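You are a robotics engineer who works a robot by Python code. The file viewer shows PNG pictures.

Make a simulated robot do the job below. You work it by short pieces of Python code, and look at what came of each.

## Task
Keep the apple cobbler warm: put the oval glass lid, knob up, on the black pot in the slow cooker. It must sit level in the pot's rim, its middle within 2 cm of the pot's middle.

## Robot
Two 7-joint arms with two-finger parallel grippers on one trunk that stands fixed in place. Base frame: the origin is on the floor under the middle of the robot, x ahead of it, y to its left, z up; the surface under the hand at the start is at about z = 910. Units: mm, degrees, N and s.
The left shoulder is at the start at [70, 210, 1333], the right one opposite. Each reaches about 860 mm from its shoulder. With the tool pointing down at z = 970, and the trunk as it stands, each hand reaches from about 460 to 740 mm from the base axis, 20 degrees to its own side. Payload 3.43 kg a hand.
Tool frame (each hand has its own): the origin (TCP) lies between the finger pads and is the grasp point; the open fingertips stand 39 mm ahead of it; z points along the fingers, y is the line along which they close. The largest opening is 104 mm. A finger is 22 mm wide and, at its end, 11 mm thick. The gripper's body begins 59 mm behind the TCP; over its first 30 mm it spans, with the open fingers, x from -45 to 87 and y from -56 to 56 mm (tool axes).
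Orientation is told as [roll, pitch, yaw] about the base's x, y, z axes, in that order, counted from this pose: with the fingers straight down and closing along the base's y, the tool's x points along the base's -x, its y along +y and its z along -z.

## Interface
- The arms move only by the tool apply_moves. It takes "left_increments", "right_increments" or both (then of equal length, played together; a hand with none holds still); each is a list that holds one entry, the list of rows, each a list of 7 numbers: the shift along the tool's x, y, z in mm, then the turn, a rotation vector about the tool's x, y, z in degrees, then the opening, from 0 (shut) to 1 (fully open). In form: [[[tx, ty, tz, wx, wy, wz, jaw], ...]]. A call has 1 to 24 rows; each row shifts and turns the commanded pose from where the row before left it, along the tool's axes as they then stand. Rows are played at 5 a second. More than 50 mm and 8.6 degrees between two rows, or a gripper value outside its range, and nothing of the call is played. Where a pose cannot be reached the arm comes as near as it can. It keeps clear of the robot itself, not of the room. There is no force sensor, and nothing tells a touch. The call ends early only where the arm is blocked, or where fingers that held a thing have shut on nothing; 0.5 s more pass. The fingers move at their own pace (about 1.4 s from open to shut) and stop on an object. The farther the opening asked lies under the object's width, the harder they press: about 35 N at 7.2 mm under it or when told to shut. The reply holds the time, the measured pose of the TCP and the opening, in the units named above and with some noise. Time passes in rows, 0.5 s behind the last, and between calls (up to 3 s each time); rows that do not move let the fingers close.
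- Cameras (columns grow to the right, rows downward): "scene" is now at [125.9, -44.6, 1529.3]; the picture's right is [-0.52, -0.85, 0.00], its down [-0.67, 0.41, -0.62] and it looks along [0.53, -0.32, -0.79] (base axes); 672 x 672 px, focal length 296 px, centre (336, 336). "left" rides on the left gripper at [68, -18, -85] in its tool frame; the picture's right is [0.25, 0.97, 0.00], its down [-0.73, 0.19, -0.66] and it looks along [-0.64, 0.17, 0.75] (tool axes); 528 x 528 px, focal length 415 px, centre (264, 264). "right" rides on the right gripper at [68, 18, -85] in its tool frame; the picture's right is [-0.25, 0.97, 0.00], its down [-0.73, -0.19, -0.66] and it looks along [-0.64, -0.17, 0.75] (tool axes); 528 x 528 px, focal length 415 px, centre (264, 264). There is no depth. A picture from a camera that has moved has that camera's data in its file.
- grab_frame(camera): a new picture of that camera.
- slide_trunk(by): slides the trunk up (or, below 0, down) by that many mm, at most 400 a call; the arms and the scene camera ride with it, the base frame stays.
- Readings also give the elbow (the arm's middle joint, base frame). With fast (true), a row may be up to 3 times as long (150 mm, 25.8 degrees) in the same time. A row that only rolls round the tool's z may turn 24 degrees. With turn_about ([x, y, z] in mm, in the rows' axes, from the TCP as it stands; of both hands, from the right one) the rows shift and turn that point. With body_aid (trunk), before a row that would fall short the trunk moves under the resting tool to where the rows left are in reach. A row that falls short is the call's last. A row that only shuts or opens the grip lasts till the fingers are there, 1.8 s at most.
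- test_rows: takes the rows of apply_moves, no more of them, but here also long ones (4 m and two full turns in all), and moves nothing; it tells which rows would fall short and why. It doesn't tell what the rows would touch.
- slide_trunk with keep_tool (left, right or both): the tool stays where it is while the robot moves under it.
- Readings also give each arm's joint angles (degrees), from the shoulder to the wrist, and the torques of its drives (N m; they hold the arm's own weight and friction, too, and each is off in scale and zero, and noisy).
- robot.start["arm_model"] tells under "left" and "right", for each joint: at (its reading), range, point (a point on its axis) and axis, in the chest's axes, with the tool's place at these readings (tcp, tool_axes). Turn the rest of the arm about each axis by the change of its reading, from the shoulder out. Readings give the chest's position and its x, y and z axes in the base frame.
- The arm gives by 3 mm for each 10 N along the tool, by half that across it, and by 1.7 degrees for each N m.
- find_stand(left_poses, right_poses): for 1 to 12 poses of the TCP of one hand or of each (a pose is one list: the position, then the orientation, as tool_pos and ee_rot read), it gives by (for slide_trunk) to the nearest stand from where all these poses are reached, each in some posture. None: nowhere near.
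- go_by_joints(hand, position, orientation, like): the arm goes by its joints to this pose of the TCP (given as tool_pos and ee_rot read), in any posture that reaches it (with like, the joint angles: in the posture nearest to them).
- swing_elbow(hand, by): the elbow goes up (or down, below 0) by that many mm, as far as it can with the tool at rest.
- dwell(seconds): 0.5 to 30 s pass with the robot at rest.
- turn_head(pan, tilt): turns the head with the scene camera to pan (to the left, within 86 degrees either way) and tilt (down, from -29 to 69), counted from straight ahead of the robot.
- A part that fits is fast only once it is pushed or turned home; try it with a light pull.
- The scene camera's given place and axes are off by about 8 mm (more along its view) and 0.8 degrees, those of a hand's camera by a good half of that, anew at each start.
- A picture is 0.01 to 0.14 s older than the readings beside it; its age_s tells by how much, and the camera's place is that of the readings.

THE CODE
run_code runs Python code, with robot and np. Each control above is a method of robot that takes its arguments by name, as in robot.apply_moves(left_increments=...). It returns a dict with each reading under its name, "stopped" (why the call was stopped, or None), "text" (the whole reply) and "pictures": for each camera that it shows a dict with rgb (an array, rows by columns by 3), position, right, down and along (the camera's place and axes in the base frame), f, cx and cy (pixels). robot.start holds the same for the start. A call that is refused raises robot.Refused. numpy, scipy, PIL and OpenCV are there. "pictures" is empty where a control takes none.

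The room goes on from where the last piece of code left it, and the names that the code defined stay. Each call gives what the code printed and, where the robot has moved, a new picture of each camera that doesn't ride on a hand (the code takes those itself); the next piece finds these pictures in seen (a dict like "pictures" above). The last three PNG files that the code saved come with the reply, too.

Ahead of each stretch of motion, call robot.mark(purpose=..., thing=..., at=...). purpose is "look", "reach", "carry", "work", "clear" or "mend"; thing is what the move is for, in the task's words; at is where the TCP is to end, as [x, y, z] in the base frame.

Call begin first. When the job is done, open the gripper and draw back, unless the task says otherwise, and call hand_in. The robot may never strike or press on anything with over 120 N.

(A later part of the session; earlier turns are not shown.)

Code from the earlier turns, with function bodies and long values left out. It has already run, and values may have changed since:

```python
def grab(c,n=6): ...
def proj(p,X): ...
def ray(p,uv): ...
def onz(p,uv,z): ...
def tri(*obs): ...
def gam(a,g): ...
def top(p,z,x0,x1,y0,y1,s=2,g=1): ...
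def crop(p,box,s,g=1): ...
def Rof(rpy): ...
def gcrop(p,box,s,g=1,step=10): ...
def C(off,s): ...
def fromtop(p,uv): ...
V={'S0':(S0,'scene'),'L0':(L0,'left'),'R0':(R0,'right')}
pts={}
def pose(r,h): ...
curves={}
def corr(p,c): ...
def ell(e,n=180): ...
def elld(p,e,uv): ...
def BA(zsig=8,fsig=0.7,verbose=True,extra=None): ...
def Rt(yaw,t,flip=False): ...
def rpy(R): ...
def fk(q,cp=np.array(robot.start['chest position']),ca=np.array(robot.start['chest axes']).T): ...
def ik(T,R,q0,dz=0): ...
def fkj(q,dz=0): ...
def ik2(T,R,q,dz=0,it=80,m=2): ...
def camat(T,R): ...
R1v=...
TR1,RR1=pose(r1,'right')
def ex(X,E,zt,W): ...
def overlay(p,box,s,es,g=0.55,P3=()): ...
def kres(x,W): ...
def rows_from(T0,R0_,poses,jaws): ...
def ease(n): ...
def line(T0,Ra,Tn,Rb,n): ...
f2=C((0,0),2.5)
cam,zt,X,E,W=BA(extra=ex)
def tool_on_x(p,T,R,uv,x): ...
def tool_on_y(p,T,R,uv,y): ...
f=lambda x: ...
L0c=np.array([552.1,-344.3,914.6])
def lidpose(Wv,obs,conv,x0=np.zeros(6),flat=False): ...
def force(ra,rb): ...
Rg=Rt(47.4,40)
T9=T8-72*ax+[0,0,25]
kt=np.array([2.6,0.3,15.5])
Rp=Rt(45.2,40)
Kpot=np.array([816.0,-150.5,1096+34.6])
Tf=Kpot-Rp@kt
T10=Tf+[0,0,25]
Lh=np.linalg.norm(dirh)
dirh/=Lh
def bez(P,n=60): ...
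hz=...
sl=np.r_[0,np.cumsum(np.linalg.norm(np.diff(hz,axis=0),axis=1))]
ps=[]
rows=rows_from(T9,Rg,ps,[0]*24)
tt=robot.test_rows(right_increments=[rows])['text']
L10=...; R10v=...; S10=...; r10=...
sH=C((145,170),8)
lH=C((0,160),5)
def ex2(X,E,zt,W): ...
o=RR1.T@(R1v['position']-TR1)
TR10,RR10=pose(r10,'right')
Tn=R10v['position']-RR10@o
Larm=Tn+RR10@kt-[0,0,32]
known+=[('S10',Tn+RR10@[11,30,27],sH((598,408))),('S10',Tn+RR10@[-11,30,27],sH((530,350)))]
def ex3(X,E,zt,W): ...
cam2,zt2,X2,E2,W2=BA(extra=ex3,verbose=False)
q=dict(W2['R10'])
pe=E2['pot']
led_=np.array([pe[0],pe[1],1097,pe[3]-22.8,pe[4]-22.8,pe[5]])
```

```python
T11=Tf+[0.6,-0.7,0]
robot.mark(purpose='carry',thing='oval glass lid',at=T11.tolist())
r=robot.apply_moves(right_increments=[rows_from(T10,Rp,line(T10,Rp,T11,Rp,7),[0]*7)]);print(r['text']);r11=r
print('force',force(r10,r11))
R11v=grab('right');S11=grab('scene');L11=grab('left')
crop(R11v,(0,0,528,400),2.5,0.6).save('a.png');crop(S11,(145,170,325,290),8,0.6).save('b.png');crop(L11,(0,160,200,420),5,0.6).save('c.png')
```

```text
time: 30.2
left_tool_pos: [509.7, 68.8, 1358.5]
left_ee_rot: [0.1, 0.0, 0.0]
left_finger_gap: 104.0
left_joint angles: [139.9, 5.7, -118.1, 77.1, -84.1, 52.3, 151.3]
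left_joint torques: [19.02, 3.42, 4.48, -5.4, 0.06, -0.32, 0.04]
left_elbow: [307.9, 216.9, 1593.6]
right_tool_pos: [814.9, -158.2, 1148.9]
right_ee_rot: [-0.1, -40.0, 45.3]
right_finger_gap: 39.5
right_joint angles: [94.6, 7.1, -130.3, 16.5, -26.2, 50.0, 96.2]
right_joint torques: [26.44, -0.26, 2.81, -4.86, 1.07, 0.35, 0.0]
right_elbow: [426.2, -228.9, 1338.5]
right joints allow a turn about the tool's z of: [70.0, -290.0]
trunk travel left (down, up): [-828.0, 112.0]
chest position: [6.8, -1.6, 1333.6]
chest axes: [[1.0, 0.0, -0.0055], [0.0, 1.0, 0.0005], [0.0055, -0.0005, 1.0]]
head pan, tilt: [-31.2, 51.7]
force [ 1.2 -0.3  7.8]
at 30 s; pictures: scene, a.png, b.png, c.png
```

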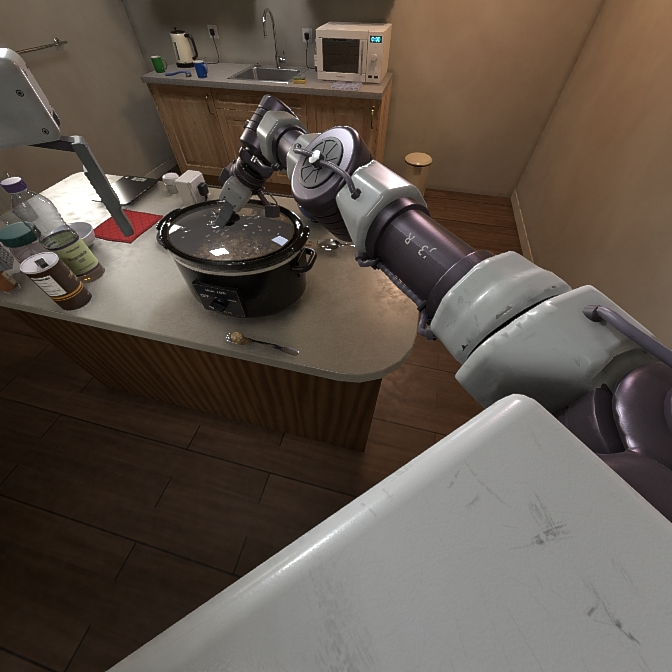

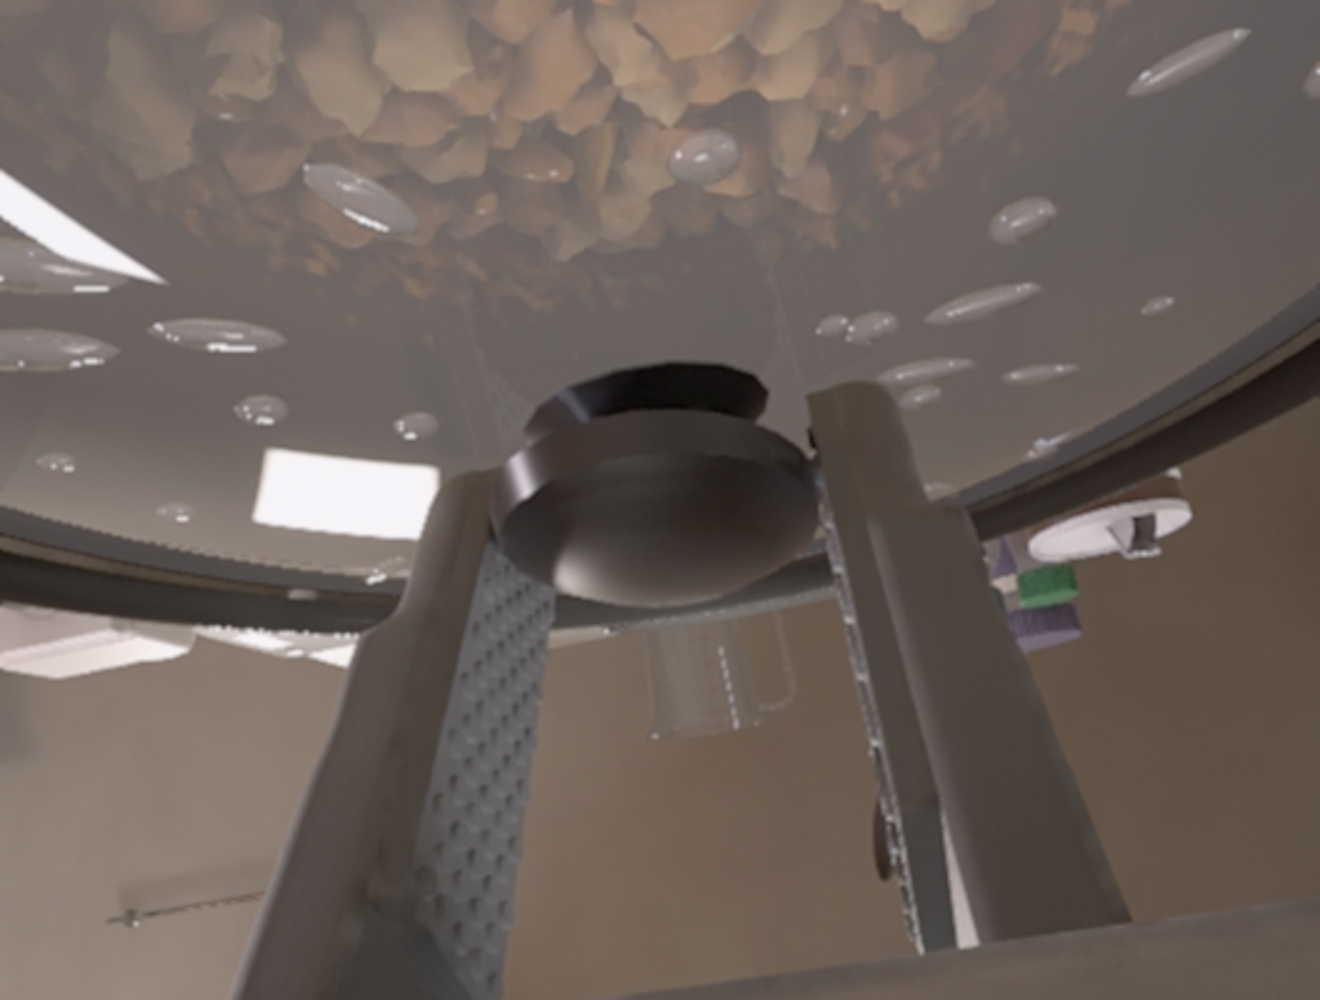

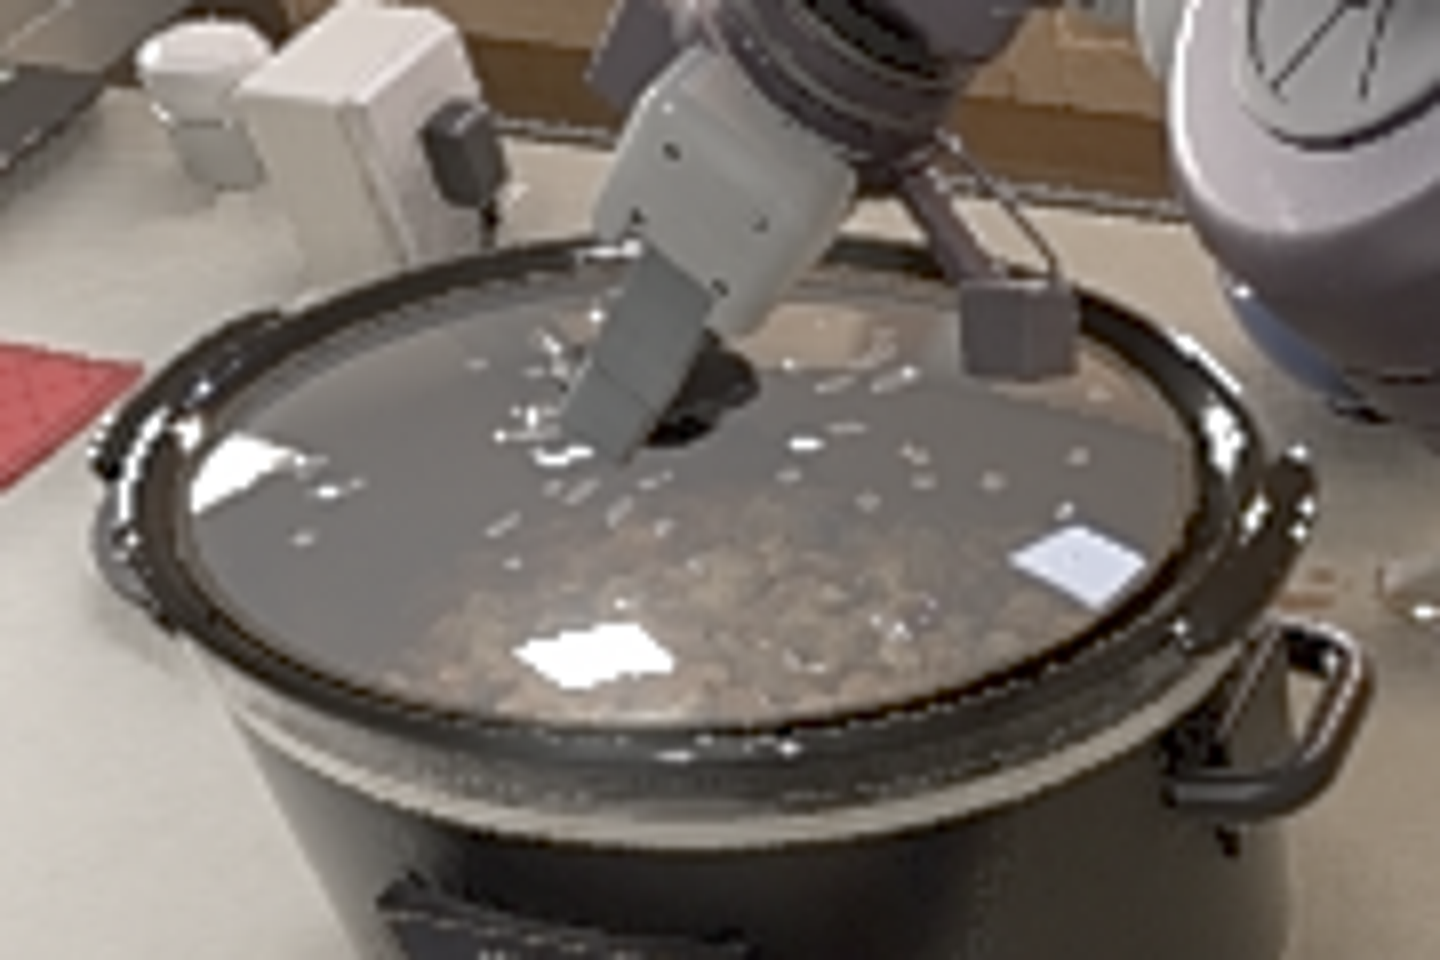

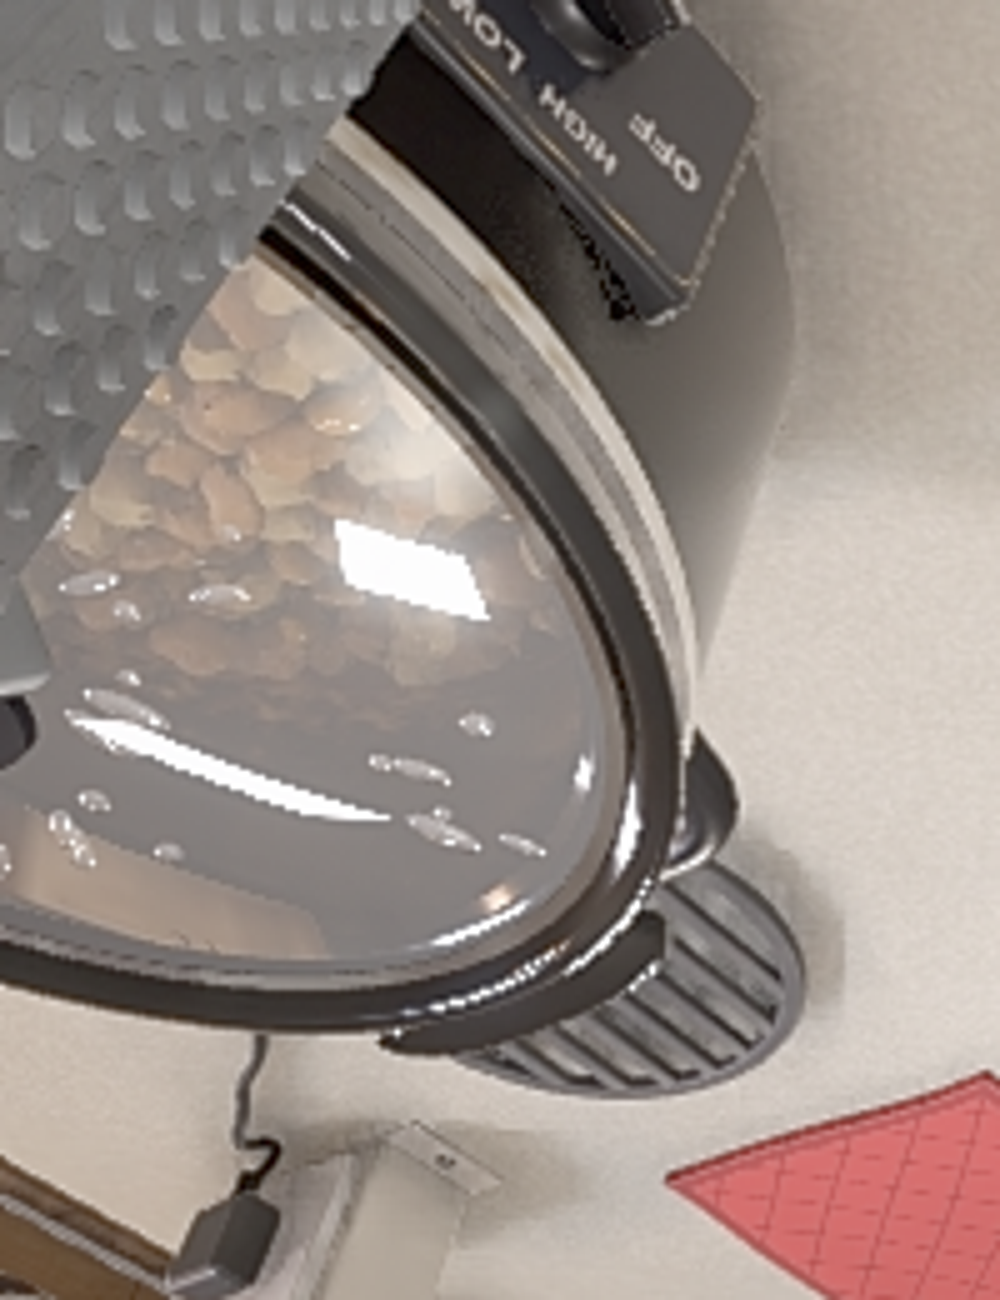

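```python
Ta=T11+[1,0,2];Tb=T11+[1.5,-0.5,4.5];Tc=T11+[1.5,-0.5,7]
T12=Tc-110*Rp[:,2]+[-30,0,40]
ps=[(Ta,Rp),(Tb,Rp),(Tc,Rp)]+[(Tc+(-110*Rp[:,2]+[0,0,40])*s+np.array([-30,0,0])*s**2,Rp) for s in ease(9)]
jaws=[58/104]*6+[1]*6
robot.mark(purpose='clear',thing='oval glass lid',at=T12.tolist())
r=robot.apply_moves(right_increments=[rows_from(T11,Rp,ps,jaws)]);print(r['text']);r12=r
R12v=grab('right');S12=grab('scene');L12=grab('left')
crop(R12v,(0,0,528,400),2.5,0.6).save('a.png');crop(S12,(145,170,325,290),8,0.6).save('b.png');crop(L12,(0,160,200,420),5,0.6).save('c.png')
```

```text
time: 33.0
left_tool_pos: [509.7, 68.1, 1358.3]
left_ee_rot: [0.1, 0.1, 0.0]
left_finger_gap: 104.0
left_joint angles: [139.7, 5.5, -118.3, 76.7, -84.1, 52.5, 151.0]
left_joint torques: [19.07, 3.24, 5.26, -5.14, -0.07, -0.36, 0.12]
left_elbow: [311.6, 218.1, 1595.3]
right_tool_pos: [734.2, -207.0, 1276.2]
right_ee_rot: [-0.3, -40.3, 45.4]
right_finger_gap: 104.2
right_joint angles: [116.7, 30.4, -117.6, 60.4, -44.2, 32.6, 92.7]
right_joint torques: [22.31, -3.21, 7.01, -3.97, 1.34, 0.11, -0.13]
right_elbow: [359.3, -364.3, 1466.1]
right joints allow a turn about the tool's z of: [110.0, -280.0]
trunk travel left (down, up): [-828.0, 112.0]
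chest position: [5.4, -0.8, 1333.0]
chest axes: [[1.0, 0.0, -0.0046], [0.0, 1.0, 0.001], [0.0046, -0.001, 1.0]]
head pan, tilt: [-31.2, 51.7]
at 33 s; pictures: scene, a.png, b.png, c.png
```

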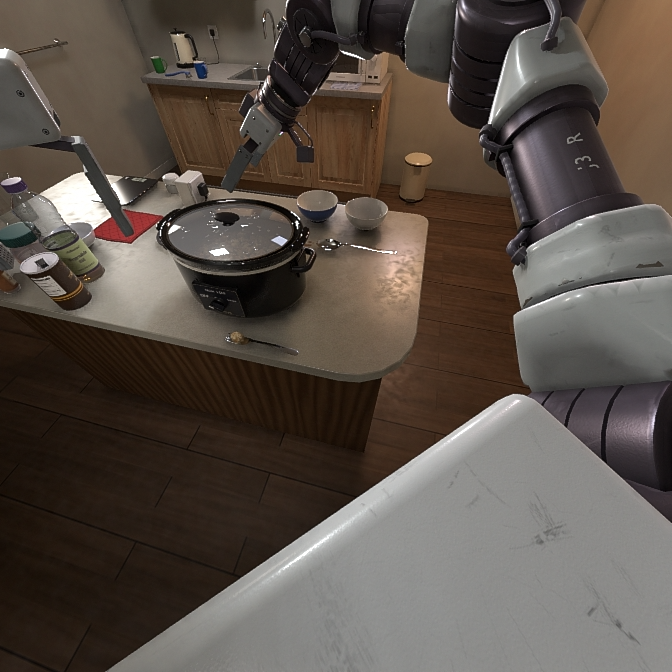

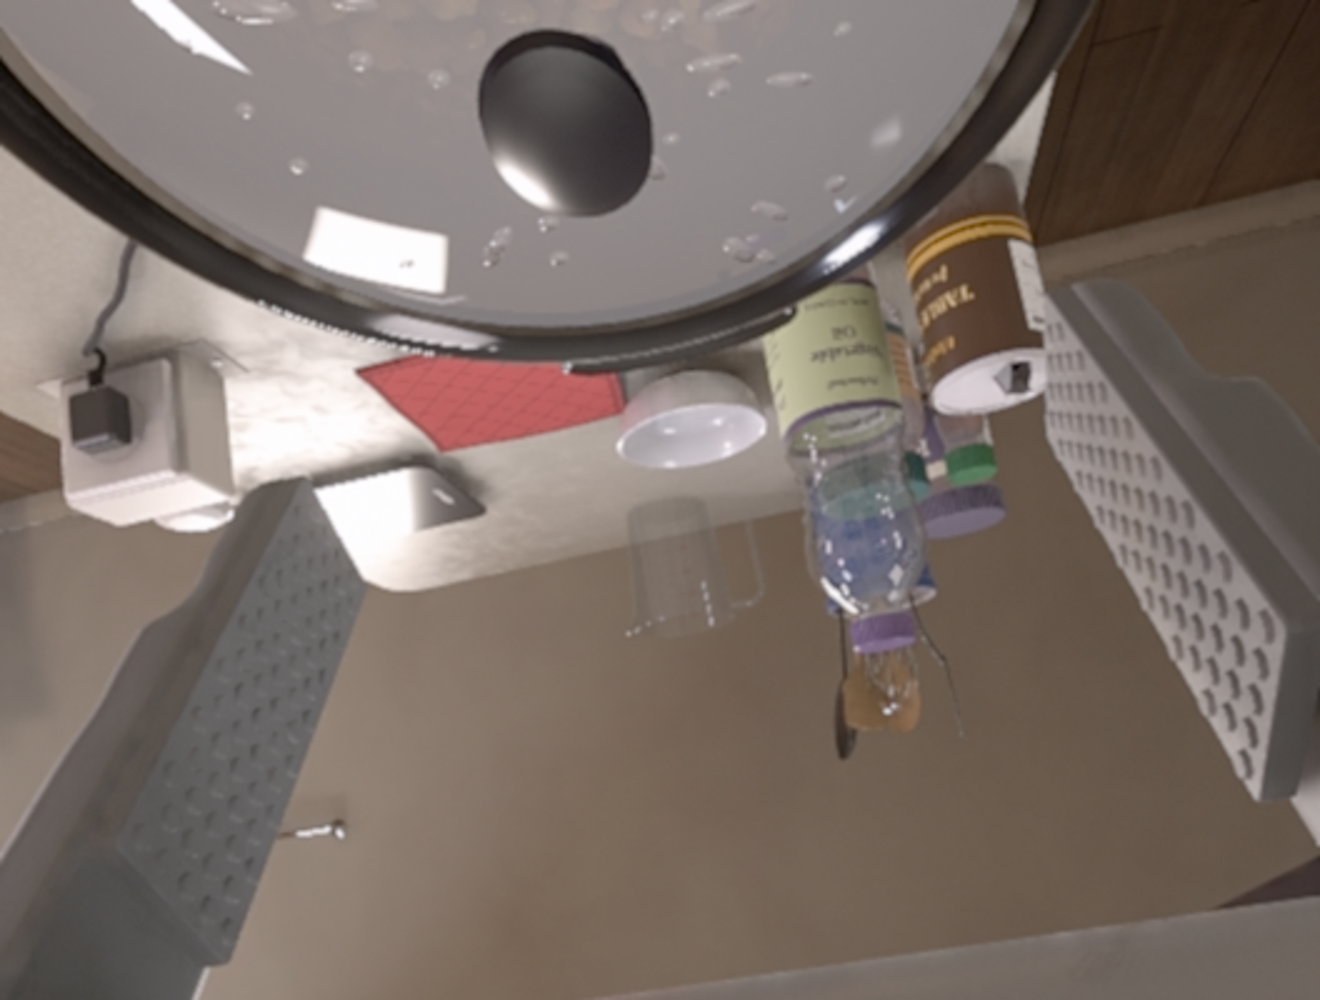

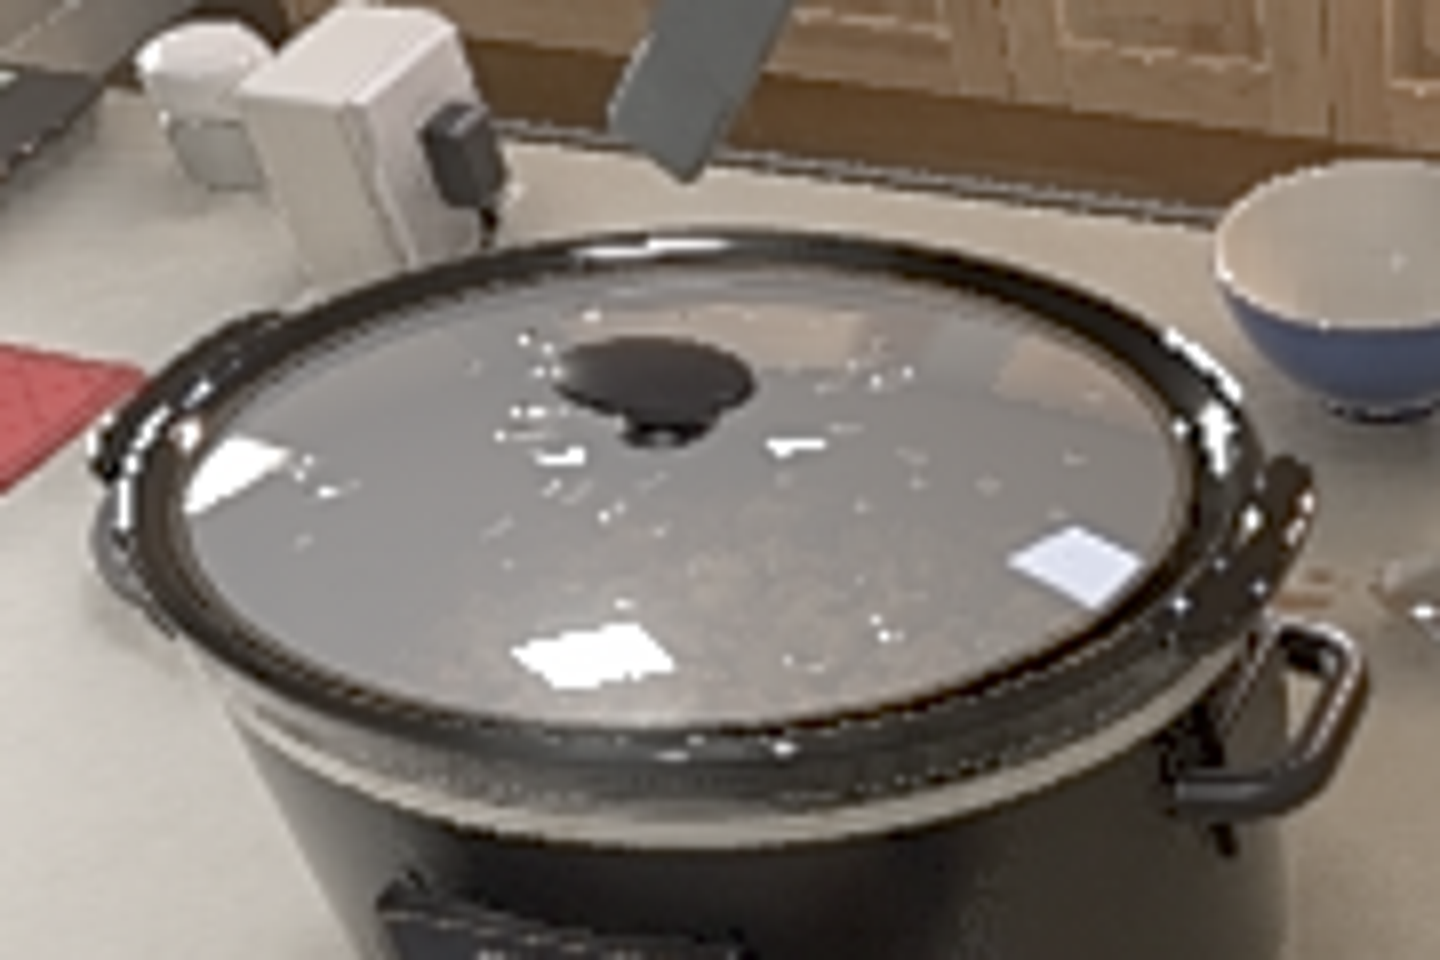

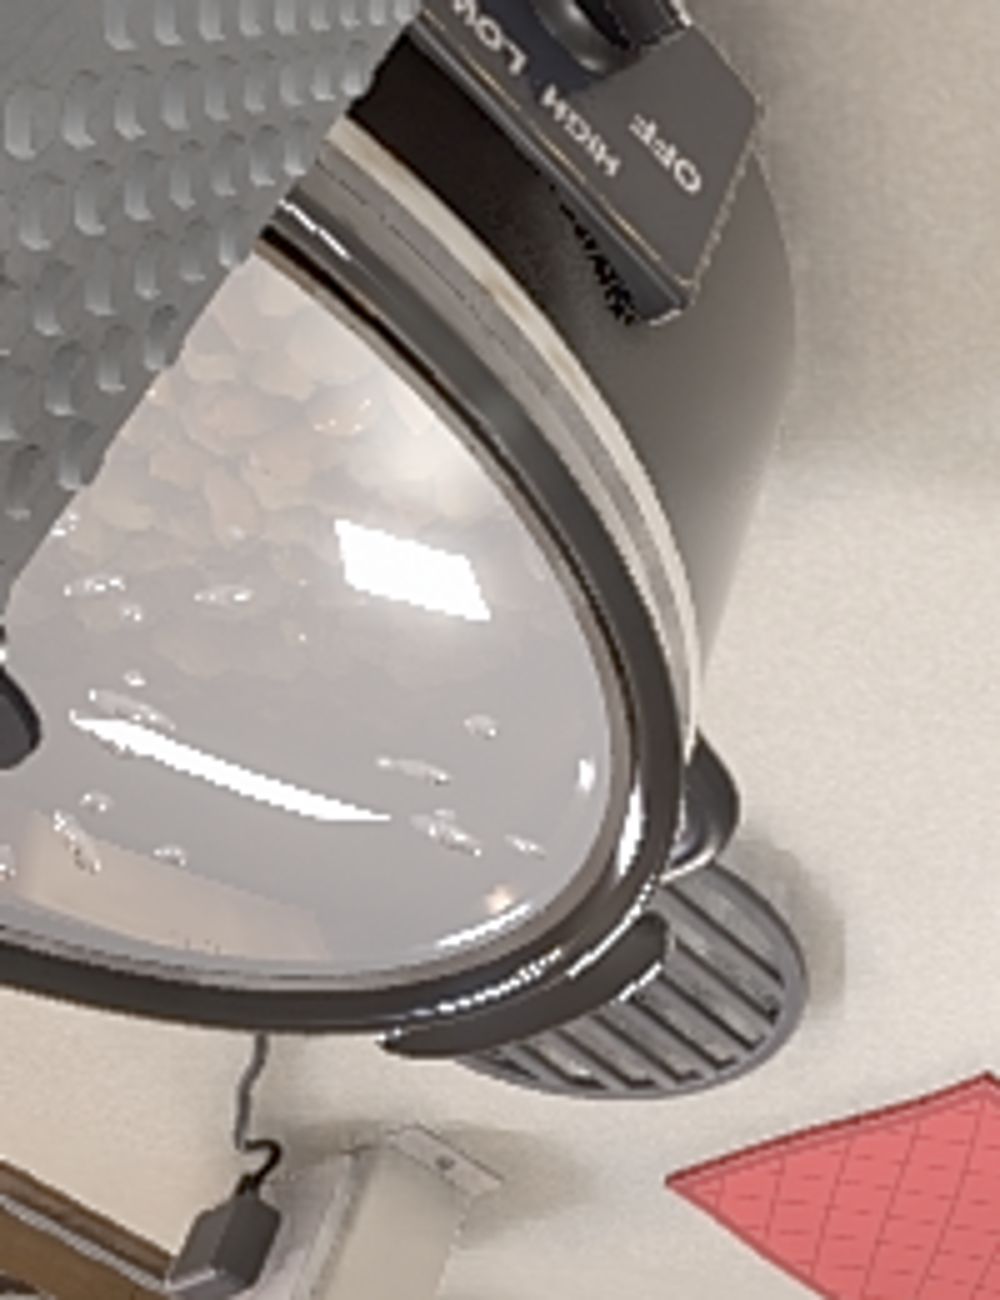

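```python
W12=corr(R12v,cam['right']);WS12=corr(S12,cam['scene'])
o12={'e1':(559,259),'e2':(498,248),'e4':(770,210),'e5':(738,250),'e7':(719,88),'e8':(297,166),'e10':(360,62),'e11':(438,79),'d7':(836,183),'d2':(788,79),'d3':(713,63),'d6':(843,28)}
x,e=lidpose(W12,o12,f2,x0=np.array([265,193,188,0,0,-2.]));print('lid',L0c+x[:3],'tilt/yaw',x[3:],e,'pot',E2['pot'])
print('knob',tri((W12,f2((566,130))),(WS12,sH((655,377)))))
```

```text
lid [ 818.9 -149.4 1101.7] tilt/yaw [-0.1 -0.2 -2.5] 1.202886138753172 pot [ 817.1 -150.8 1105.6  175.2  140.2   45.4]
knob (array([ 821.6, -148.6, 1131.8]), [array([0.1, 0.4]), array([0.1, 0.1])])
at 33 s; pictures: none, as the robot has not moved
```

Request:
hand_in()

```text
Handed in.
```

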